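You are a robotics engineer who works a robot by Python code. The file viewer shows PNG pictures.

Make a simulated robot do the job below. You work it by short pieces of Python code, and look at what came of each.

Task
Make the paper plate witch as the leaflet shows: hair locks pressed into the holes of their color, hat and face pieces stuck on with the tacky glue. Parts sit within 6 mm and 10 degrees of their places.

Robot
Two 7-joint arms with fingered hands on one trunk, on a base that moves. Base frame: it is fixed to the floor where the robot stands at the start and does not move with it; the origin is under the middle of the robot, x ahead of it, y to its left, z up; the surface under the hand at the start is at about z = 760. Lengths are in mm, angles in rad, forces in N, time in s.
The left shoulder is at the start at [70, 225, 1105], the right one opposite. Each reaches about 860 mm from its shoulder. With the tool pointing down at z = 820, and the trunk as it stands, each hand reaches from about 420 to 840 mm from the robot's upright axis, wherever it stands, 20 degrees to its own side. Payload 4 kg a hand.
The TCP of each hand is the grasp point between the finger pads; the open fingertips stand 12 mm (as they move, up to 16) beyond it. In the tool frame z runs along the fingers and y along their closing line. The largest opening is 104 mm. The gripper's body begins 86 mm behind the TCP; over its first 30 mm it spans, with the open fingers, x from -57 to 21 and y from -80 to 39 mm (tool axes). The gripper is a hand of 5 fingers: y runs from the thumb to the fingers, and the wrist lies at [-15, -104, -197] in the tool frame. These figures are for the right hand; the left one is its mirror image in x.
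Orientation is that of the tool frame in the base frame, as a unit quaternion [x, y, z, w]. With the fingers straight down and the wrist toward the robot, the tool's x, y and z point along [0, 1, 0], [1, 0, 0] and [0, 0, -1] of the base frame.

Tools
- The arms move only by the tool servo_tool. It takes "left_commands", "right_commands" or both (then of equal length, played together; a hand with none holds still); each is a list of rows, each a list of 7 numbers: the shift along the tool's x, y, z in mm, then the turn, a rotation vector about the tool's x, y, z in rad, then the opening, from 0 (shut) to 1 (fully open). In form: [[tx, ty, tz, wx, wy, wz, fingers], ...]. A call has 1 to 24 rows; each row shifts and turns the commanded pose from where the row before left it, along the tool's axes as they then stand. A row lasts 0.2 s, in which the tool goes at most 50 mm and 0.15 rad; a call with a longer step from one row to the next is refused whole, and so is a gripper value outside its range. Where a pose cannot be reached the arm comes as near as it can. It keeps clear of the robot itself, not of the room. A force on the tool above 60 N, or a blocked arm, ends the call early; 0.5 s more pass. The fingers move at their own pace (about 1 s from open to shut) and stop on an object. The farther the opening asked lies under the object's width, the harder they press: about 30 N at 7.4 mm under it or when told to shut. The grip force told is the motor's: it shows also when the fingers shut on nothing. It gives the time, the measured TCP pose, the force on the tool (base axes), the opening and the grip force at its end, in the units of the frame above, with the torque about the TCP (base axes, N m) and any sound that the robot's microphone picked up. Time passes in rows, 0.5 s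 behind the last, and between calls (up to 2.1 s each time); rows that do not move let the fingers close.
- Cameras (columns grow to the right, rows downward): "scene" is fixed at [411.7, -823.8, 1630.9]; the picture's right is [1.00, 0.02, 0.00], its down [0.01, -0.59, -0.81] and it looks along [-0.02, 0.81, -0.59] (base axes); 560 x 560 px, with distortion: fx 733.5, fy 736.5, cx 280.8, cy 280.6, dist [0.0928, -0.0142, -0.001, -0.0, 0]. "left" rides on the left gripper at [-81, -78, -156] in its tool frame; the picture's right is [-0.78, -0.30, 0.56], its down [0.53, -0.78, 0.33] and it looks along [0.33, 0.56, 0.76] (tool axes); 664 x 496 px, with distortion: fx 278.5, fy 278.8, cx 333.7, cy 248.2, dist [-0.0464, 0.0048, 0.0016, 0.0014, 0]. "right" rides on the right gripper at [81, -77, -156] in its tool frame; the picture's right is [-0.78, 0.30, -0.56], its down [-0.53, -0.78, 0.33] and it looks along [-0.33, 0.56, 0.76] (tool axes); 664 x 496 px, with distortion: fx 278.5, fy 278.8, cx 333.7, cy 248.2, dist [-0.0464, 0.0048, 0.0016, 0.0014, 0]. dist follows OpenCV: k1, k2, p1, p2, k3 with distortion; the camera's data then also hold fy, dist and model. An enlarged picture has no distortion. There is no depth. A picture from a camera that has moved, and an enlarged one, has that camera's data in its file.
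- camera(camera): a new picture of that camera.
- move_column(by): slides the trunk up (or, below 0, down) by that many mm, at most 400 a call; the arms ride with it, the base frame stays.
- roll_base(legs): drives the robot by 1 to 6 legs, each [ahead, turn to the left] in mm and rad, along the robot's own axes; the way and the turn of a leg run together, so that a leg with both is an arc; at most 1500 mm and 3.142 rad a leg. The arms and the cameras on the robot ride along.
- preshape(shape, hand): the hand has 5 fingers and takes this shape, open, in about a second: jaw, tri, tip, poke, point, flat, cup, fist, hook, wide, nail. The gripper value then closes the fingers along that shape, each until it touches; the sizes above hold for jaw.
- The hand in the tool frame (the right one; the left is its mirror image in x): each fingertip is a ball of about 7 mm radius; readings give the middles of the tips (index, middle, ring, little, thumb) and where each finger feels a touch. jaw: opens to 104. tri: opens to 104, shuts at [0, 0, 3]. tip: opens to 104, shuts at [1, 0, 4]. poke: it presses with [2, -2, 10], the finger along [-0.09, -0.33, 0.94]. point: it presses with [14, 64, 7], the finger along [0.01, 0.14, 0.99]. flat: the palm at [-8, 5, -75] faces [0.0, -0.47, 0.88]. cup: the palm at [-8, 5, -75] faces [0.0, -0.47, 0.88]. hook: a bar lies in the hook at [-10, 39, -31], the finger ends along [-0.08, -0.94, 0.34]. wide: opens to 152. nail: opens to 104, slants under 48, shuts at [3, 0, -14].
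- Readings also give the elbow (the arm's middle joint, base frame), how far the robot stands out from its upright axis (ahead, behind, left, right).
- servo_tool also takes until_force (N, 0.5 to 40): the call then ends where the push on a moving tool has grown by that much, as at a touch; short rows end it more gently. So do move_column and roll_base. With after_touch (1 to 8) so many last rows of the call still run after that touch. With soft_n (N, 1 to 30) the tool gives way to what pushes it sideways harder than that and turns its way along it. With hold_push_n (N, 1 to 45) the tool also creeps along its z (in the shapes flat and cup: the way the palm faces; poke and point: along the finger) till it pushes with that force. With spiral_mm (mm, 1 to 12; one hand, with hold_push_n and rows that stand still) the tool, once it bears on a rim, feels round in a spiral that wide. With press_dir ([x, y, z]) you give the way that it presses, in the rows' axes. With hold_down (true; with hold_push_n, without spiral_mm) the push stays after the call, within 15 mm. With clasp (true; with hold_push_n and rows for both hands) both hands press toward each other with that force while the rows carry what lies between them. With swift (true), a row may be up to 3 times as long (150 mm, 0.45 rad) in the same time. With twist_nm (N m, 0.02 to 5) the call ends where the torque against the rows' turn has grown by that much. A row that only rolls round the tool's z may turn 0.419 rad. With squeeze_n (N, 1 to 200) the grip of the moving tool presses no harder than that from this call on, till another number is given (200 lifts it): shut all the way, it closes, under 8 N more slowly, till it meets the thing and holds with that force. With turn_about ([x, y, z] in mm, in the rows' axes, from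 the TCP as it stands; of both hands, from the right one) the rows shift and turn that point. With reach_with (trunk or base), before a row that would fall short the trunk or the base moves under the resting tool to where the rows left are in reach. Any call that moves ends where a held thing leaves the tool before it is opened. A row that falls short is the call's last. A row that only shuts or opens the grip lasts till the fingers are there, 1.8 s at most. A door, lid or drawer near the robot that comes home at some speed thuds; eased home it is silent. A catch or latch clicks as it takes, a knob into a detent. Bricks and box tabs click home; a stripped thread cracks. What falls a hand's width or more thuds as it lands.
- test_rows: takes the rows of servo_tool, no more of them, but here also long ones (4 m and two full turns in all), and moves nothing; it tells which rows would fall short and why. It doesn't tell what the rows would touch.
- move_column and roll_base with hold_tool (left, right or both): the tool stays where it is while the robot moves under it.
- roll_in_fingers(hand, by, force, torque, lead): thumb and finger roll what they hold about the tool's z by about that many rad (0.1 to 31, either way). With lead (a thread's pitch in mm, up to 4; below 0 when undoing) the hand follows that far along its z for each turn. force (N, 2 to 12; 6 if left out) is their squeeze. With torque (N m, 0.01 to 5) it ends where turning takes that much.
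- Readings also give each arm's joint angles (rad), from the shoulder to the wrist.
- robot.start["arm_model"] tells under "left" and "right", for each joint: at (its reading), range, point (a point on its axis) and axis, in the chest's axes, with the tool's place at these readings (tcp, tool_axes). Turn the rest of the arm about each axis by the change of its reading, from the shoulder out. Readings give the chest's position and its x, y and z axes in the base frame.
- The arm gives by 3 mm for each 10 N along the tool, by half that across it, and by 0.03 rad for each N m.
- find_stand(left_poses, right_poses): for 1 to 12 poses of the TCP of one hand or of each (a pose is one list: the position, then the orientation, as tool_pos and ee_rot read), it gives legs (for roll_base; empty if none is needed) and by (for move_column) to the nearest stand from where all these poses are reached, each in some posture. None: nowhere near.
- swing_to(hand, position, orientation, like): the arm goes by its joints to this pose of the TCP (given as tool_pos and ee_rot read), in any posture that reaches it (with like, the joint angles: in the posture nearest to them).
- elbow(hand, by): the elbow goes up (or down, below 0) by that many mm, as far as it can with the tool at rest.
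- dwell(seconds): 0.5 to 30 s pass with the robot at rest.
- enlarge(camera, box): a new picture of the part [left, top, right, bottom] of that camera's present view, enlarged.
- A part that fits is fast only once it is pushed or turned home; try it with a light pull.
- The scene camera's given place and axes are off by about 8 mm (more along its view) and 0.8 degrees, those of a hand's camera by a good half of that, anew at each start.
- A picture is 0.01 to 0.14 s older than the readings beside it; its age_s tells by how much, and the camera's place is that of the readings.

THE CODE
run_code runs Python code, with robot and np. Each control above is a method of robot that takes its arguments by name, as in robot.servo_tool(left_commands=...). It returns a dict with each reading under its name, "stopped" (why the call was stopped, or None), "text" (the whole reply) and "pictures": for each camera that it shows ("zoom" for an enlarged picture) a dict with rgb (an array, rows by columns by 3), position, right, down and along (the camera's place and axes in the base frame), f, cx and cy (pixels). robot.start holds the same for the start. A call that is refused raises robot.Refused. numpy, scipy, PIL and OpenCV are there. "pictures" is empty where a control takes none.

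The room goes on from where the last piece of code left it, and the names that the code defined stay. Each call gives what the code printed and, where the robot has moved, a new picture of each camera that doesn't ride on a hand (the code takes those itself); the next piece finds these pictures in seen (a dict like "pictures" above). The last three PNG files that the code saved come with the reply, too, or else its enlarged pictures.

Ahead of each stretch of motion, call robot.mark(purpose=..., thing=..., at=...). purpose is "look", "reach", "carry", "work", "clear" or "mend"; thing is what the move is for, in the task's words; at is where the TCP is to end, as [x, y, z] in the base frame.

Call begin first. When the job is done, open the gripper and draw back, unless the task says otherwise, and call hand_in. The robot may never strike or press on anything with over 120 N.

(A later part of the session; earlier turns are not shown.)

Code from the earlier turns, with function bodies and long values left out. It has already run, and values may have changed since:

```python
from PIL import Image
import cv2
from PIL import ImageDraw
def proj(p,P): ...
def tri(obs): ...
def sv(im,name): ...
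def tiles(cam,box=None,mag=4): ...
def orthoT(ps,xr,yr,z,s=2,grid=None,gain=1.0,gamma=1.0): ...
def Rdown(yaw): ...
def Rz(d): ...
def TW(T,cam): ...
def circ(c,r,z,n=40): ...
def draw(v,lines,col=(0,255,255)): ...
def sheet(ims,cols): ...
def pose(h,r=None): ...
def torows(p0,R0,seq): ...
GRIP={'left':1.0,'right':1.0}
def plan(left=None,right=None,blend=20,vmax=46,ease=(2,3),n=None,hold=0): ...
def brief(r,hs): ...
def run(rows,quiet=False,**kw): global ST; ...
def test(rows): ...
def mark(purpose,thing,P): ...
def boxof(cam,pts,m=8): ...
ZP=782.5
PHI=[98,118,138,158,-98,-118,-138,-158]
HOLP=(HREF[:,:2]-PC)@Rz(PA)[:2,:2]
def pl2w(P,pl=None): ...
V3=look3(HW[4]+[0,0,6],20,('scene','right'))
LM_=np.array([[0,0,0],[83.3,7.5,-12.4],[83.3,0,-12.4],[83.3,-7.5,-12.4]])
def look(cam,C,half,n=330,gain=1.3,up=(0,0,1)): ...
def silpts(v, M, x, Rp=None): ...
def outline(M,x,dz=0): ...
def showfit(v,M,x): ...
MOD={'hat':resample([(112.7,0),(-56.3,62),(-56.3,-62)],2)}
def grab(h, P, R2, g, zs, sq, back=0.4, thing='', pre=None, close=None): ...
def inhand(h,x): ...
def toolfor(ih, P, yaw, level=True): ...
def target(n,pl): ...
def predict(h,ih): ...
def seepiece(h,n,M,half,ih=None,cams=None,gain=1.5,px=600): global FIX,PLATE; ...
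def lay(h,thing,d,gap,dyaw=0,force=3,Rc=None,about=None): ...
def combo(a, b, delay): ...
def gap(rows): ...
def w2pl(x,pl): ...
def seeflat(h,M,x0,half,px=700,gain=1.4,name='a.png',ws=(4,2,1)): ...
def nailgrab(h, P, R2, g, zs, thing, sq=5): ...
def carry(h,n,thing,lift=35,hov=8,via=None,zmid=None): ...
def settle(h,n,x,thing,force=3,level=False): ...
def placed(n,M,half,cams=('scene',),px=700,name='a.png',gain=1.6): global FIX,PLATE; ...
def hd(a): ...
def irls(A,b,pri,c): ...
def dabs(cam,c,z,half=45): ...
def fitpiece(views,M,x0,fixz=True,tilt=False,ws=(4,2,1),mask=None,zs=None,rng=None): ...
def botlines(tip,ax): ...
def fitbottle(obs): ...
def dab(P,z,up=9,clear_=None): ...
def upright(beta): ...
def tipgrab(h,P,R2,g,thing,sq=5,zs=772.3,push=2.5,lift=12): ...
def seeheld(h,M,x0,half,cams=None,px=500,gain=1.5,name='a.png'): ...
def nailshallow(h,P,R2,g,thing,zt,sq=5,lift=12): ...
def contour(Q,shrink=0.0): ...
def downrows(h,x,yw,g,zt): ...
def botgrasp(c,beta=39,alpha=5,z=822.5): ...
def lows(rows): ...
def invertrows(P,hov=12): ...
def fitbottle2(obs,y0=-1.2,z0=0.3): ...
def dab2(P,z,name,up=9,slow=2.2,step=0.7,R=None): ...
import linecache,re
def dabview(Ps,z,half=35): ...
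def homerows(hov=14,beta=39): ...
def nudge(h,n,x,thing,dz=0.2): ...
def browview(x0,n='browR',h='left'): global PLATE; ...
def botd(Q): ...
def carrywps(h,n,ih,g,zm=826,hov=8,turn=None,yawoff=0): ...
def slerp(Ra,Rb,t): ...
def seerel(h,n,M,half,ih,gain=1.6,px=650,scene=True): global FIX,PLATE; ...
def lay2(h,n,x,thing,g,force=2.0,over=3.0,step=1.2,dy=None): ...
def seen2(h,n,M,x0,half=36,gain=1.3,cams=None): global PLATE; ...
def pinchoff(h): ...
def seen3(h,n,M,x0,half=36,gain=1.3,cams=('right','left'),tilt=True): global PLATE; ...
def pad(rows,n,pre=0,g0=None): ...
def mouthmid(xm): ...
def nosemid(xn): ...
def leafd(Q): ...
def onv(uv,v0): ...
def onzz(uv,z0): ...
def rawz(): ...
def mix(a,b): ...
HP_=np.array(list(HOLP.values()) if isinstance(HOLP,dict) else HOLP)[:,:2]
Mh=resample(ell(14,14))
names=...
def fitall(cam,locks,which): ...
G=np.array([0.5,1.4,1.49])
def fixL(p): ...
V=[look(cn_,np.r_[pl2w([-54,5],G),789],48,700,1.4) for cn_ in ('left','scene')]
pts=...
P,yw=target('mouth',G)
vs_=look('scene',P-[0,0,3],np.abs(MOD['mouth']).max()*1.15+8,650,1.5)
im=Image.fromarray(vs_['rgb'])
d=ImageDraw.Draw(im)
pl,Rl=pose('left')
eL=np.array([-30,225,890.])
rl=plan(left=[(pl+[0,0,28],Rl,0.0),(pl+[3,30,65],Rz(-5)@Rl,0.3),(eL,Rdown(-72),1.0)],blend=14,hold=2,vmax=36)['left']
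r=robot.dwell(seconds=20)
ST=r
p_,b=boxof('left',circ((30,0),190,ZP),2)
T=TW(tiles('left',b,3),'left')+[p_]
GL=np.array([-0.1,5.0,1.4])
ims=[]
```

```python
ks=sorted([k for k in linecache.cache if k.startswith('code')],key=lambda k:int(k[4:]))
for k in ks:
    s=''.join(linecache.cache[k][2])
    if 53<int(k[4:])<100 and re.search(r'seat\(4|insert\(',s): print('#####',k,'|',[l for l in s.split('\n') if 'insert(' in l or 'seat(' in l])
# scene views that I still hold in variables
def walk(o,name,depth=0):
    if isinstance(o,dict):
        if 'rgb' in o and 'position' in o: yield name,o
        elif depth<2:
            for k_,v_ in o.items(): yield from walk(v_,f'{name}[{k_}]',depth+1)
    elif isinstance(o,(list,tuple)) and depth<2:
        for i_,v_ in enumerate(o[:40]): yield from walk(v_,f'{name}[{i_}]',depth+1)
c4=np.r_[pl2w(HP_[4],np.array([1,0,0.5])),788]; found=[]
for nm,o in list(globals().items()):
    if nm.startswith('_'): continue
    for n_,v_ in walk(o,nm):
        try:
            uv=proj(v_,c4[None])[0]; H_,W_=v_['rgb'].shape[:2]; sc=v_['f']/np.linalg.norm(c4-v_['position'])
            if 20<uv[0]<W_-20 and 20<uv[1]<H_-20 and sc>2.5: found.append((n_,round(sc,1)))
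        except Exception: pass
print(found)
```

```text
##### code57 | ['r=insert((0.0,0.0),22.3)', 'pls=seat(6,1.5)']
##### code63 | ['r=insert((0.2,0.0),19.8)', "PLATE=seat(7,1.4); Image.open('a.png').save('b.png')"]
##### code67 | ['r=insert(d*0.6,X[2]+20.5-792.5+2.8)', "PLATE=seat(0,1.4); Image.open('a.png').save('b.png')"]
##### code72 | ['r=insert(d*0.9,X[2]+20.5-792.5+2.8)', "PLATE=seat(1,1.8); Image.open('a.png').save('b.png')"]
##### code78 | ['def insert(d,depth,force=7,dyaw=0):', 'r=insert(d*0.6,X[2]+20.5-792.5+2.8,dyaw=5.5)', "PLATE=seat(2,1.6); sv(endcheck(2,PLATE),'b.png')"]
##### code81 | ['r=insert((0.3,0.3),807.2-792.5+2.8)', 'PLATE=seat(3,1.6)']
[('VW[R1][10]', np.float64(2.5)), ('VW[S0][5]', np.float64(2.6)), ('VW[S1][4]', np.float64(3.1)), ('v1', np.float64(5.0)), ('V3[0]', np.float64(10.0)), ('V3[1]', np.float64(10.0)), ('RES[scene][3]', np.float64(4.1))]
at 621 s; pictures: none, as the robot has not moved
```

```python
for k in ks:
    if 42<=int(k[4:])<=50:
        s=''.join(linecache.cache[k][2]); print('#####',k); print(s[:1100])
sv(sheet([cv2.resize(v_['rgb'],(500,500)) for v_ in V3],len(V3)),'a.png')
```

```text
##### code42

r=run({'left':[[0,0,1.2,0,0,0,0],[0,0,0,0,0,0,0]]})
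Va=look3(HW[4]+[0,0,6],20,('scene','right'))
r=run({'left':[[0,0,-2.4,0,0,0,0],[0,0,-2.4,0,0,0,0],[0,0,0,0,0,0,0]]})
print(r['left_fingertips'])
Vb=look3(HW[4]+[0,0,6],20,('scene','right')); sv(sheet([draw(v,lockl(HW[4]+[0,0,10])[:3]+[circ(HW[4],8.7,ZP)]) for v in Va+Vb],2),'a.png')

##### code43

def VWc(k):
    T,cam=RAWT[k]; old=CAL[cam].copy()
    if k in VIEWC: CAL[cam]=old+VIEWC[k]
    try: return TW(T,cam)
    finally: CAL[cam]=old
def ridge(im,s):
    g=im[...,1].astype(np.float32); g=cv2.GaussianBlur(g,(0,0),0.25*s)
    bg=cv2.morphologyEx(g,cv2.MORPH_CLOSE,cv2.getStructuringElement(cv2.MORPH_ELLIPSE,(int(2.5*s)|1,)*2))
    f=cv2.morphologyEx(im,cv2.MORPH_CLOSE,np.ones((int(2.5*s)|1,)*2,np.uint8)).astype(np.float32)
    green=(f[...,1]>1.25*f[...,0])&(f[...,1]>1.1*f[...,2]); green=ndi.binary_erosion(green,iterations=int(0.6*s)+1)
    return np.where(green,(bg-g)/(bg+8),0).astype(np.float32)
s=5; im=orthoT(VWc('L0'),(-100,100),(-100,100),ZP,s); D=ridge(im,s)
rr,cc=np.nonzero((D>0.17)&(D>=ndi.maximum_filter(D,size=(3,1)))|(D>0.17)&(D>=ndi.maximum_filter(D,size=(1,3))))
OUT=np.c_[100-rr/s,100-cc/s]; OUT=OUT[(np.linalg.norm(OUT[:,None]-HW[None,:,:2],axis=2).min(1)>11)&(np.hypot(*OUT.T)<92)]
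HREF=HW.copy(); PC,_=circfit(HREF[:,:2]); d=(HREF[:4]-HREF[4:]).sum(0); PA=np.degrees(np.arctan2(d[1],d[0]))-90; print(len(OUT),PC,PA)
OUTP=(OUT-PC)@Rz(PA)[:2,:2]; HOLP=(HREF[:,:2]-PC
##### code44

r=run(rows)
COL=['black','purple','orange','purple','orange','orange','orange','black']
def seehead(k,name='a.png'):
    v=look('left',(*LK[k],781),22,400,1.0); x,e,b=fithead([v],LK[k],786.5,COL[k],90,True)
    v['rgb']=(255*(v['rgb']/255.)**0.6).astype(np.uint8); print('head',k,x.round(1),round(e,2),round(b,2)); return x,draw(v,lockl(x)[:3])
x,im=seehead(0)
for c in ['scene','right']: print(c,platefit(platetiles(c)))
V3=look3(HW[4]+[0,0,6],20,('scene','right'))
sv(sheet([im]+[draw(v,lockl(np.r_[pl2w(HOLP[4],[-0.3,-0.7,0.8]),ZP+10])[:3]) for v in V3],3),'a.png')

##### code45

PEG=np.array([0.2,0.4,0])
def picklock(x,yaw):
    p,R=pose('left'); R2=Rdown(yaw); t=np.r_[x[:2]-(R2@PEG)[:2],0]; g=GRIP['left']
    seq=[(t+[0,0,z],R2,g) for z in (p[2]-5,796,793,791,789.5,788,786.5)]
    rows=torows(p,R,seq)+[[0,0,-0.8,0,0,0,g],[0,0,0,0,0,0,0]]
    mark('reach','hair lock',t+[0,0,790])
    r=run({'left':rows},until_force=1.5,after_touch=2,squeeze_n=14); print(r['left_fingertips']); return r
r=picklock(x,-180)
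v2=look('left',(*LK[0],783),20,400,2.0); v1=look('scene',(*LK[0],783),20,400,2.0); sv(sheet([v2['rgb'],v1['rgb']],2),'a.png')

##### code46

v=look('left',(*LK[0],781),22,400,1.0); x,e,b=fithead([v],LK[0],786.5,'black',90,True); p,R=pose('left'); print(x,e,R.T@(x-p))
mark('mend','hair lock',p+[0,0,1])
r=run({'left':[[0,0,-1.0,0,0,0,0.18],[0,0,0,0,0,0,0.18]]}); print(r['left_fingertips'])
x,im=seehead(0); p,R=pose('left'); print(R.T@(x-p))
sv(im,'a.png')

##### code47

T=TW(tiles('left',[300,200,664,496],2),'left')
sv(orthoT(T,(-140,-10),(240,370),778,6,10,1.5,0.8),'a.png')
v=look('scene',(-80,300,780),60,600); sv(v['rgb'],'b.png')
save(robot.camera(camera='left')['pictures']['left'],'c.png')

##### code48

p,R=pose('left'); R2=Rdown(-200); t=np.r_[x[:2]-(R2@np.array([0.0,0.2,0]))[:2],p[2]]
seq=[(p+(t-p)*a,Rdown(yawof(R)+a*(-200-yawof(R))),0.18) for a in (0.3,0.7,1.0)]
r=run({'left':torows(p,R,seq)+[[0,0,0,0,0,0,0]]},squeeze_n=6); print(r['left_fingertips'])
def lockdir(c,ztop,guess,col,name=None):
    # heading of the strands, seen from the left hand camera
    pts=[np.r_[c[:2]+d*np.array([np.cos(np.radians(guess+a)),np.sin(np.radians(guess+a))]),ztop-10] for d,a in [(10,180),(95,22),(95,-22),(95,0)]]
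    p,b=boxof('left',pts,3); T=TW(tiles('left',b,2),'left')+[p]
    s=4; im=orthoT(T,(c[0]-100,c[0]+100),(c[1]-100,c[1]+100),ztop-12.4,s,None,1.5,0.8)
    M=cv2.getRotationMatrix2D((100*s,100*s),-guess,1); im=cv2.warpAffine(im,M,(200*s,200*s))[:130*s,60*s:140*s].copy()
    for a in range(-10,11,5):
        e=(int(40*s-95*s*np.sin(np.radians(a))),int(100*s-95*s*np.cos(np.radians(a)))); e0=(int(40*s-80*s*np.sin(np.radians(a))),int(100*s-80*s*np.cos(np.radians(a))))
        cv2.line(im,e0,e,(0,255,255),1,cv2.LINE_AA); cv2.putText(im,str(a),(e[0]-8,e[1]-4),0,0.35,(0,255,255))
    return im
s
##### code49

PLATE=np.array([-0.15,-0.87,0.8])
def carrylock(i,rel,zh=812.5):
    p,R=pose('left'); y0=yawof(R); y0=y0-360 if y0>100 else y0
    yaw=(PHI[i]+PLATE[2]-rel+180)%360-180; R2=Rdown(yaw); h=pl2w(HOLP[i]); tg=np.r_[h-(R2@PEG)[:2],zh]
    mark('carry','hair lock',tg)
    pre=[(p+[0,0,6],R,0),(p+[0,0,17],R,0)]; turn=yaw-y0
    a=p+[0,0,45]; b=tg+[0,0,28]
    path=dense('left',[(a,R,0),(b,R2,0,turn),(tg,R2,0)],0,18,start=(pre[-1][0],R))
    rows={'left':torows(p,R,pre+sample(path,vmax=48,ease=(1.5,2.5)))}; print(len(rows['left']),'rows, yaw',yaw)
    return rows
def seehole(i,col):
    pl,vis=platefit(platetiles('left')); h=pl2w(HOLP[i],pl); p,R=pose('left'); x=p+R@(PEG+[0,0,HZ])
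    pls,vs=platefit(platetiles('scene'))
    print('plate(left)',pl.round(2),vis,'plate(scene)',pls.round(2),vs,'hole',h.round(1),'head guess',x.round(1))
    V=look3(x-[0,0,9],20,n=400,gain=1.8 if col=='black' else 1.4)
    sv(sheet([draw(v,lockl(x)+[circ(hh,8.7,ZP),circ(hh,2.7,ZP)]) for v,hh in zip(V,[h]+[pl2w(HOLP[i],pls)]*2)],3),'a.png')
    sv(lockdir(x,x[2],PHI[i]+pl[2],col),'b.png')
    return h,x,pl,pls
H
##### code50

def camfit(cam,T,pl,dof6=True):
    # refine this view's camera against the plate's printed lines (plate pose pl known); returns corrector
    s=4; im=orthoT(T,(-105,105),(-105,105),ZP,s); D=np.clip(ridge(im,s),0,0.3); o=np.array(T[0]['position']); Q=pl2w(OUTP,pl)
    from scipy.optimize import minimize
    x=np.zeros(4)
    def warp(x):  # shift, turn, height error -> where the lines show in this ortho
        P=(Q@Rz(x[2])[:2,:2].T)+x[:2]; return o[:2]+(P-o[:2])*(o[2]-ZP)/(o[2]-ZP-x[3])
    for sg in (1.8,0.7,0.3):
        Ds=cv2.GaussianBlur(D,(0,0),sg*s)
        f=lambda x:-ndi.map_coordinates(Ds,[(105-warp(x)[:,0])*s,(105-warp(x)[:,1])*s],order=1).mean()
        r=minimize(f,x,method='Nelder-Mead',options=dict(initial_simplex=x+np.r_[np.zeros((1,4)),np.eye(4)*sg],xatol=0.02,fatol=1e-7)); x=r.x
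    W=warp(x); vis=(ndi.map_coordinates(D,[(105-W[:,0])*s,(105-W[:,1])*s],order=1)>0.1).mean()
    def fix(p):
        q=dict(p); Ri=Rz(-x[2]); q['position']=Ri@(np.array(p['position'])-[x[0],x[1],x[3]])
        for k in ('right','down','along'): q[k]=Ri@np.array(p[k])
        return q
at 621 s; pictures: a.png
```

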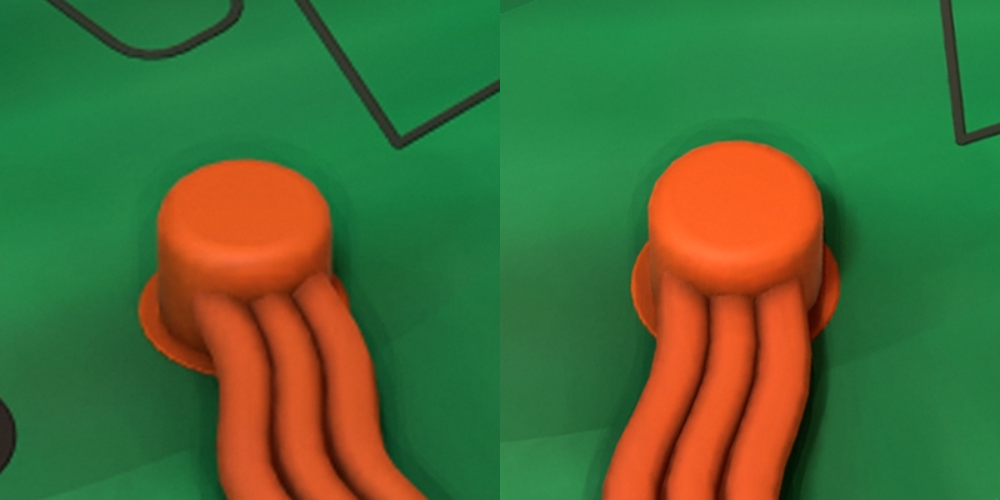

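```python
c=pl2w(HOLP[4],[-0.3,-0.7,0.8]); ims=[]
for v_ in V3:
    xx,q=fitpiece([v_],Mh,np.r_[c,792.8,0],ws=(3,1.5,1)); print(xx[:2]-c,q)
    im=draw(v_,[circ(c,7,792.8),circ(c,8.5,ZP)]); ims.append(cv2.resize(im,(700,700)))
sv(np.hstack(ims),'a.png')
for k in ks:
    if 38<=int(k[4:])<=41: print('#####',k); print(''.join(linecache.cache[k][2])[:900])
```

```text
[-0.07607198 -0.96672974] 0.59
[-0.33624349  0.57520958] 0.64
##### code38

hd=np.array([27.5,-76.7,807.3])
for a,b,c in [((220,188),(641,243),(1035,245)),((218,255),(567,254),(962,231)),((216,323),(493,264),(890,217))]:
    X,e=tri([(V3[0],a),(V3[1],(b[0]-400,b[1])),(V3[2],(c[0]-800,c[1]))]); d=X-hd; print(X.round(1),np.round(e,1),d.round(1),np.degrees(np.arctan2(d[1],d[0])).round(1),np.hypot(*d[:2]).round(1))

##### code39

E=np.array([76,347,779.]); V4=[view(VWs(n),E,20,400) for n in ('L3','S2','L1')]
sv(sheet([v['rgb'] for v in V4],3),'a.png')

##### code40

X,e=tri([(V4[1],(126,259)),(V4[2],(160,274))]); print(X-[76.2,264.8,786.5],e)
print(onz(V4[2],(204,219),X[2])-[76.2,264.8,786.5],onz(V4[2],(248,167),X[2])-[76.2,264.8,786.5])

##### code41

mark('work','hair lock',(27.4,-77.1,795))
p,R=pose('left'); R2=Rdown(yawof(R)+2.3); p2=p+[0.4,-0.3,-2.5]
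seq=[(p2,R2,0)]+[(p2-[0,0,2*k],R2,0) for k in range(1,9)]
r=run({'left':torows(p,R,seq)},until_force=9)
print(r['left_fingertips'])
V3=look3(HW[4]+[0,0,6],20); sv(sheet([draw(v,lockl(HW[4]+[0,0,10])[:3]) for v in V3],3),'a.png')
at 621 s; pictures: a.png
```

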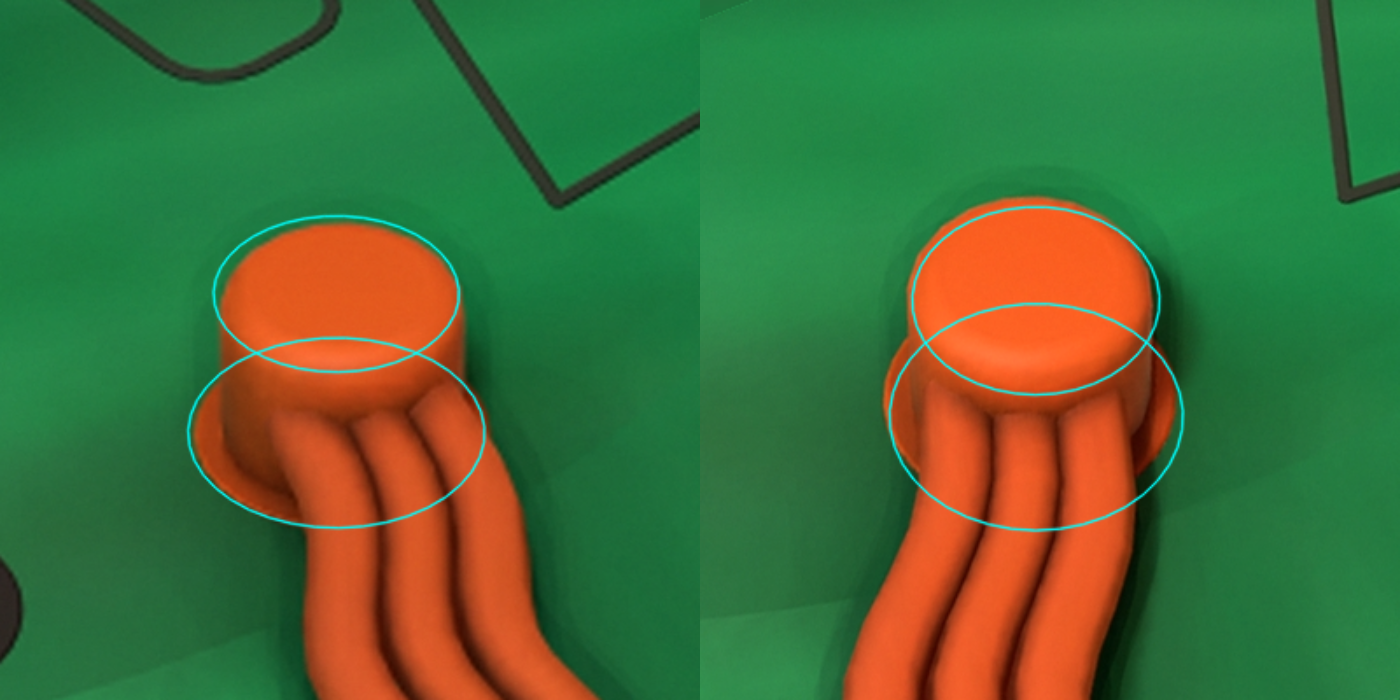

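```python
print(np.round(PHI,1)); print(np.round(LM_,1))
ims=[]
for i in (4,5,6,7,0,1,2,3):
    x_=np.r_[pl2w(HOLP[i],GL),ZP+10.3+(1.3 if i==4 else 0)]; E=LM_[1:]@Rz(PHI[i]+GL[2]).T+x_
    v=look('left',E[1],24,400,1.7); L_=[circ(e,0.8,e[2]) for e in E]
    for da in (-10,10): e=LM_[2]@Rz(PHI[i]+GL[2]+da).T+x_; L_.append(circ(e,2.0,e[2]))
    ims.append(draw(v,L_))
sv(sheet(ims,4),'a.png')
v=look('right',np.r_[pl2w(HOLP[4],G)+[0,-35],788],70,600,1.4); sv(v['rgb'],'b.png')
```

```text
[  98  118  138  158  -98 -118 -138 -158]
[[  0.    0.    0. ]
 [ 83.3   7.5 -12.4]
 [ 83.3   0.  -12.4]
 [ 83.3  -7.5 -12.4]]
at 627 s; pictures: a.png, b.png
```

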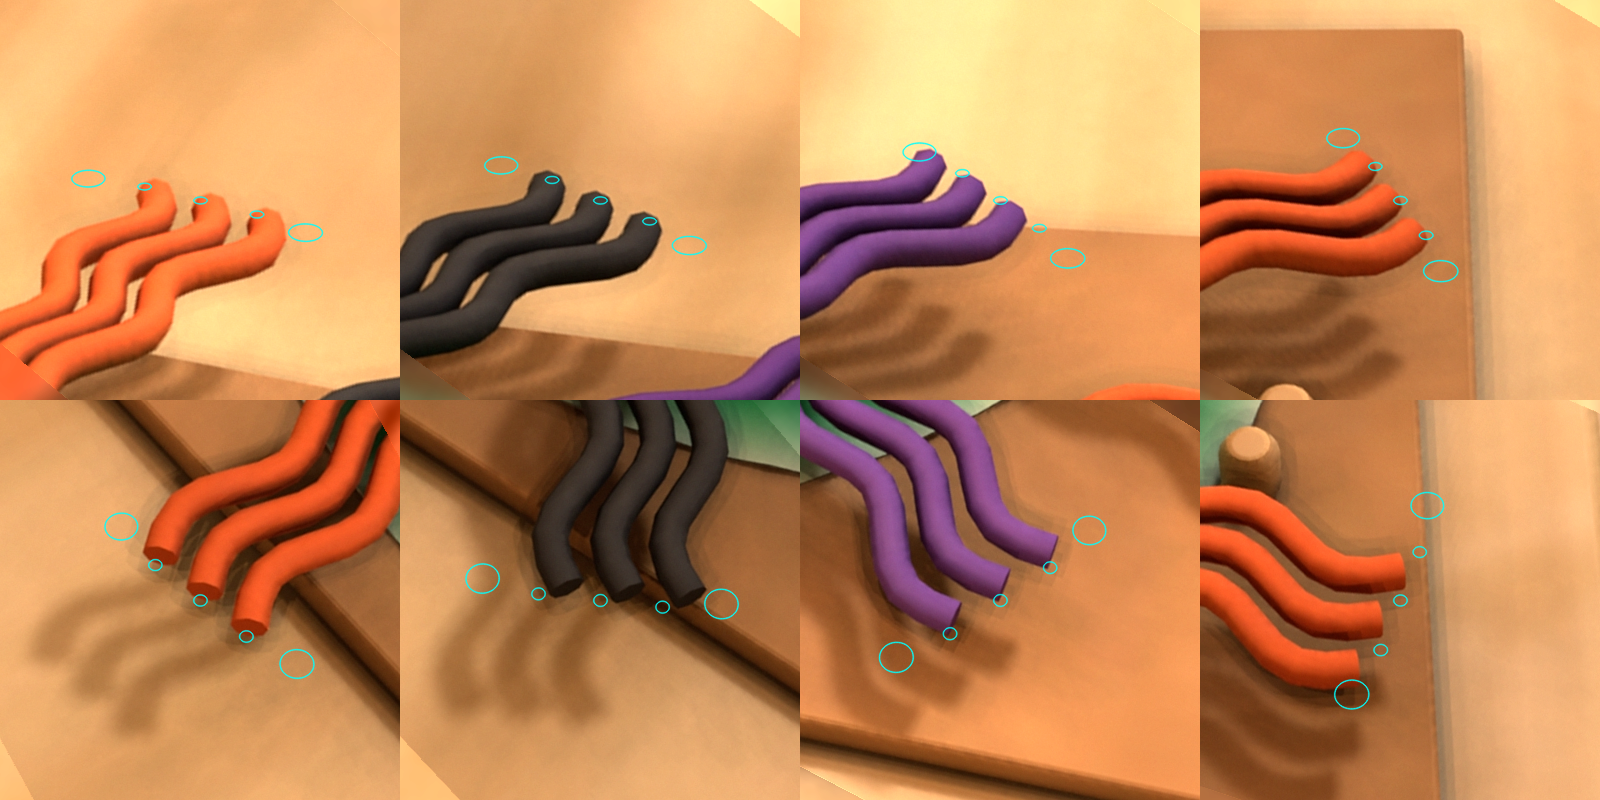

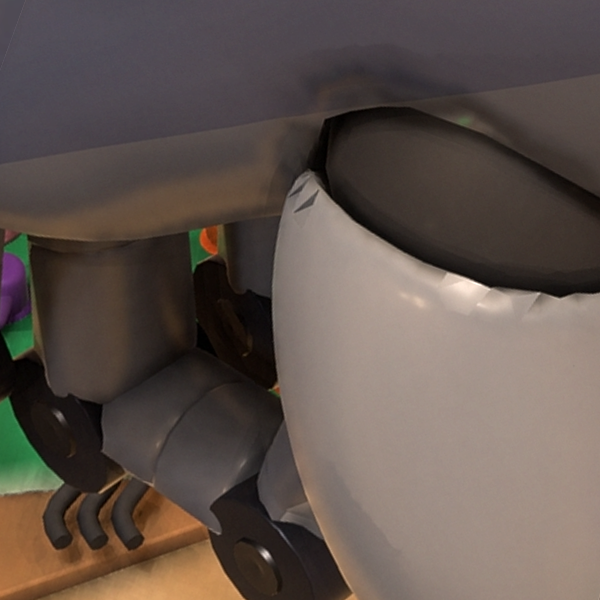

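```python
h4=pl2w(HOLP[4],G); mark('mend','hair lock (press it home again)',np.r_[h4,803])
r=robot.preshape(shape='poke',hand='right'); ST=r; GRIP['right']=1.0; print(r['right_fingertips'])
tipk=np.array(r['right_fingertips'][0]); Rk=Rdown(104); tk=np.r_[h4,794.1+7+9]-Rk@tipk; print(tk)
rows=plan(right=[(tk+[-8,-18,28],Rk,1.0),(tk,Rk,1.0)],blend=12,vmax=36,hold=1); print(len(rows['right'])); tt=robot.test_rows(right_commands=rows['right'])['text'].split('\n')[0]; print(tt)
if 'every row' in tt:
    r=run(rows); print(r['right_fingertips']); p,R=pose('right'); b=p+R@np.array(r['right_fingertips'][0]); print(b,h4)
    Vk=[look(c_,np.r_[h4,800],28,600,1.5) for c_ in ('right','left')]
    sv(sheet([draw(v,[circ(h4,7,794.1),circ(b[:2],7,b[2]),circ(b[:2],1,794.1)]) for v in Vk],2),'a.png')
```

```text
[[2.0, 3.0, 3.4], [-8.5, -2.2, -42.0], [-24.0, -7.3, -52.5], [-38.9, -9.6, -54.8], [11.2, 1.0, -40.2]]
[ 31.46274396 -76.85058931 813.5       ]
11
every row is in reach
t 632.1 right [ 29.9 -78.2 811.7] yaw 104.1 z [ 0.     0.002 -1.   ] F [ 0.1  0.2 -0.9] open 0.0 grip 0.1 q [ 1.01  0.41 -1.38  1.56  1.53 -1.05 -0.84] elb [ -79. -447. 1033.]
   > right joints allow a turn about the tool's z of: [2.443, -2.443]
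[[1.6, 1.0, 2.2], [-9.1, -3.9, -47.0], [-24.3, -7.3, -56.0], [-36.7, -8.7, -62.7], [6.0, -2.8, -41.1]]
[ 28.11989267 -77.62267507 809.50087919] [ 28.79638682 -74.42354592]
at 633 s; pictures: scene, a.png
```

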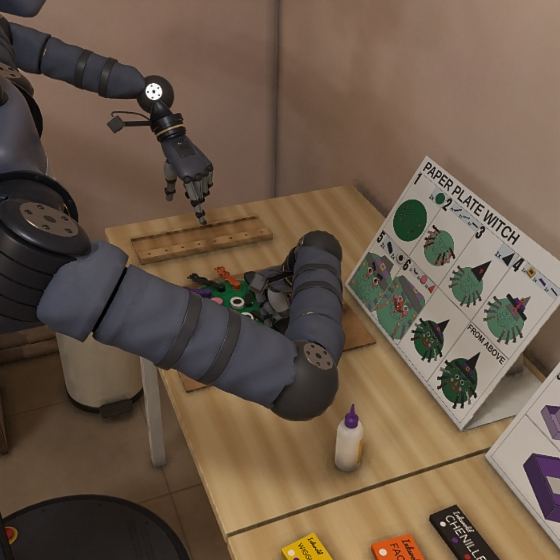

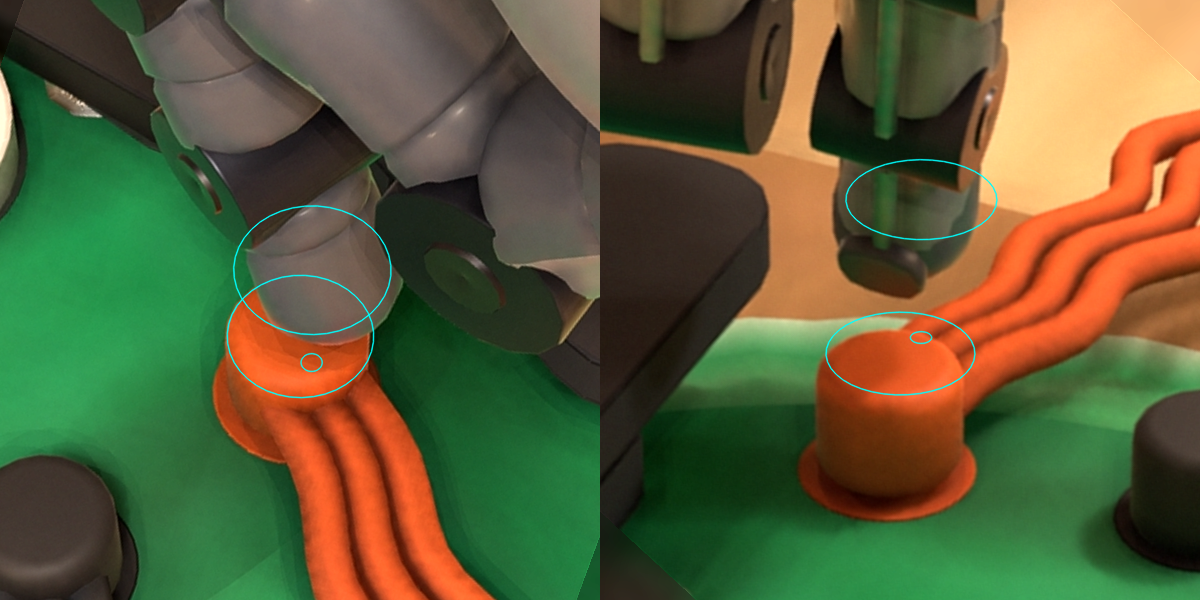

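```python
p,R=pose('right'); q0=p+[-0.5,1.1,0]; mark('mend','hair lock (press it home again)',q0-[0,0,10])
zs=[3,5.5,7]+list(np.arange(8,19,0.9))
r=run({'right':torows(p,R,[(q0-[0,0,z],R,1.0) for z in zs])},until_force=12); print(r['right_fingertips']); print([l for l in r['text'].split('\n') if 'hear' in l or 'sound' in l or 'click' in l])
ims=[]
for i in (4,5):
    c=pl2w(HP_[i],GL); v=look('left',np.r_[c,788],17,600,1.7); ims.append(draw(v,[circ(c,7,792.8),circ(c,7,ZP)]))
sv(sheet(ims,2),'a.png')
```

```text
STOPPED stopped in row 15 (right hand): the force on the tool changed by as much as was asked; the commanded pose now lies on the row's line, as far along as the tool got
t 636.9 right [ 30.5 -74.8 805.1] yaw 104.1 z [ 0.003  0.01  -1.   ] F [ 0.4 -1.   2.9] open 0.0 grip 0.0 q [ 1.    0.4  -1.38  1.55  1.52 -1.04 -0.86] elb [ -85. -443. 1029.]
   > right_touch: [[5.0, 5.5, 11.4], -, -, -, -]
   > right joints allow a turn about the tool's z of: [2.443, -2.443]
   > heard: snap
   > stopped in row 15 (right hand): the force on the tool changed by as much as was asked; the commanded pose now lies on the row's line, as far along as the tool got
[[1.6, 1.0, 2.2], [-9.1, -3.9, -47.0], [-24.3, -7.3, -56.0], [-36.7, -8.7, -62.7], [6.0, -2.8, -41.1]]
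['heard: snap']
at 638 s; pictures: scene, a.png
```

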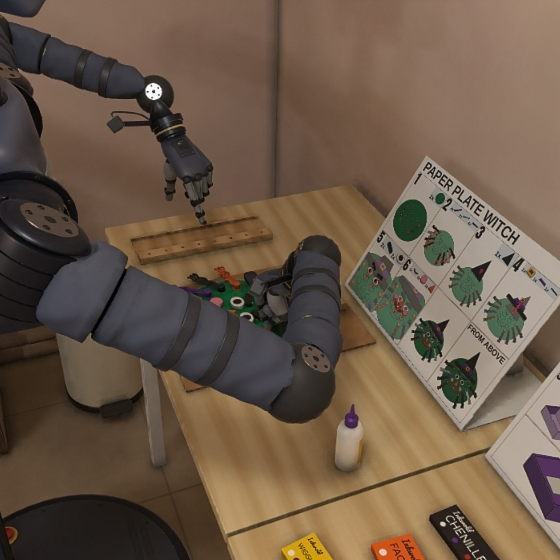

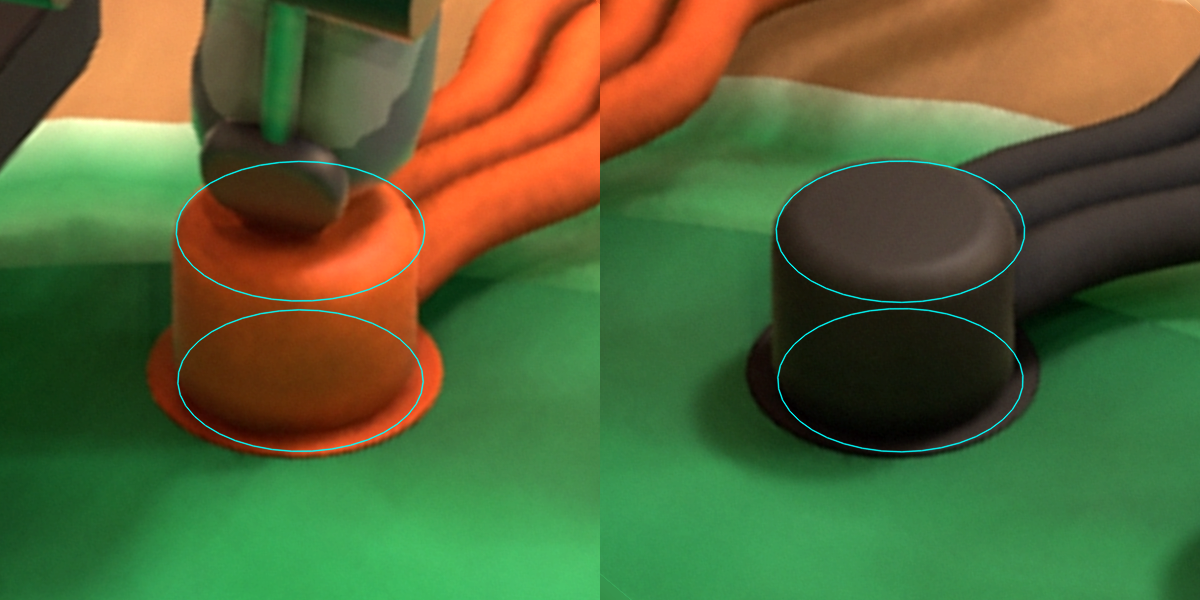

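```python
p,R=pose('right'); eR=np.array([-95,-305,905.])
rows=plan(right=[(p+[0,0,26],R,1.0),(p+[-15,-30,58],R,1.0),(eR,Rdown(108),1.0)],blend=14,vmax=40,hold=1); test(rows)
mark('clear','hair lock; right hand draws back',eR); r=run(rows)
r=robot.preshape(shape='jaw',hand='right'); ST=r; brief(r,['left','right'])
ims=fitall('left',range(8),names)
ims=[]
for i in (4,5,6,7,0,1,2,3):
    c=pl2w(HP_[i],GL); v=look('left',np.r_[c,788],17,400,1.7); ims.append(draw(v,[circ(c,7,792.8),circ(c,7,ZP)]))
sv(sheet(ims,4),'a.png')
p_,b=boxof('left',circ((30,0),190,ZP),2); T=TW(tiles('left',b,3),'left')+[p_]
sv(orthoT(T,(-150,240),(-180,180),ZP+7,2.2,gain=1.3),'b.png')
```

```text
test: every row is in reach
right fingertips at the last pose, as now bent (base frame): [[373.0, -62.0, 904.0], [382.0, -53.0, 952.0], [396.0, -45.0, 961.0], [407.0, -39.0, 967.0], [370.0, -63.0, 946.0]]
t 642.5 right [ -95.3 -306.9  906.4] yaw 108.1 z [ 0.002 -0.004 -1.   ] F [-0.   0.4 -0.2] open 0.0 grip 0.1 q [ 0.94  1.25 -1.19  2.23  1.83 -1.16 -1.08] elb [-245. -640. 1125.]
   > right joints allow a turn about the tool's z of: [0.873, -2.967]
t 643.6 left [-30.9 224.8 892.7] yaw -71.9 z [ 0.004 -0.    -1.   ] F [-0.3 -0.5 -0.2] open 96.4 grip 0.0 q [ 1.11  1.55 -1.45  2.    2.   -0.86 -1.08] elb [-320.  448. 1186.]
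t 643.6 right [ -94.8 -306.6  906.2] yaw 108.1 z [-0.    -0.008 -1.   ] F [0.  0.  0.1] open 93.9 grip 0.0 q [ 0.94  1.24 -1.2   2.22  1.83 -1.16 -1.07] elb [-244. -639. 1129.]
left plate 0.5 5.4 1.42 scale 0.9932 res [0.2 0.1 0.1 0.2 0.2 0.1 0.1 0. ] [0.64, 0.7, 0.68, 0.64, 0.59, 0.59, 0.61, 0.64]
  hat     off (1.0, -2.9) mm  0.2 deg  q 0.40
  brim    off (1.0, 0.2) mm  -0.4 deg  q 0.50
  band    off (0.1, -1.5) mm  -0.3 deg  q 0.49
  buckle  off (1.0, -2.4) mm  -3.5 deg  q 0.71
  browL   off (0.5, -0.7) mm  1.9 deg  q 0.69
  browR   off (-0.4, -0.8) mm  4.0 deg  q 0.74
  eyeL    off (1.2, -2.7) mm  1.7 deg  q 0.74
  eyeR    off (-0.5, -0.9) mm  1.0 deg  q 0.91
  cheekL  off (-0.5, -1.2) mm  0.0 deg  q 0.89
  cheekR  off (1.8, 0.2) mm  0.0 deg  q 0.95
  mouth   off (0.3, 0.2) mm  -0.0 deg  q 0.67
  nose    off (1.2, -0.1) mm  -0.8 deg  q 0.97
at 659 s; pictures: scene, a.png, b.png
```

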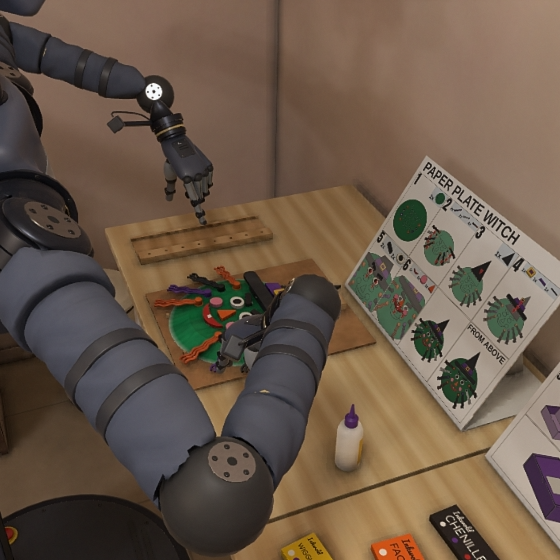

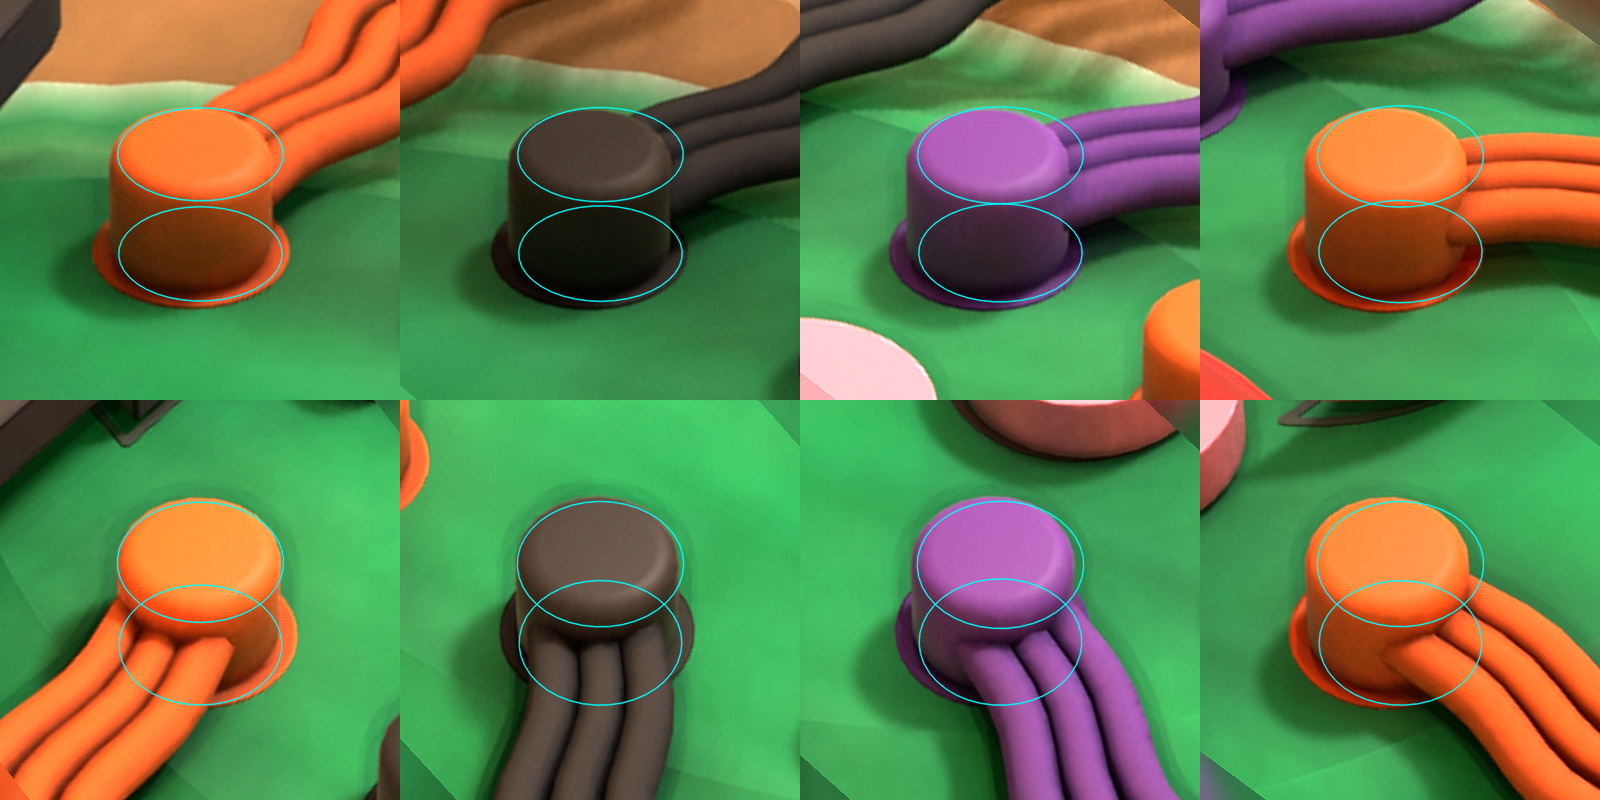

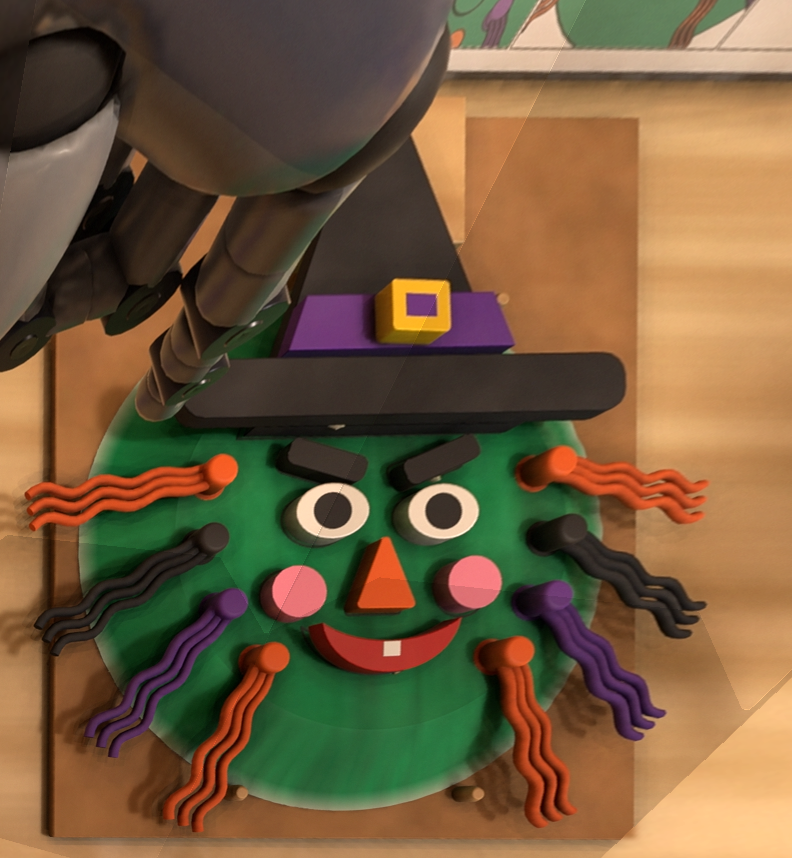

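Request:
hand_in()

```text
Handed in.
```

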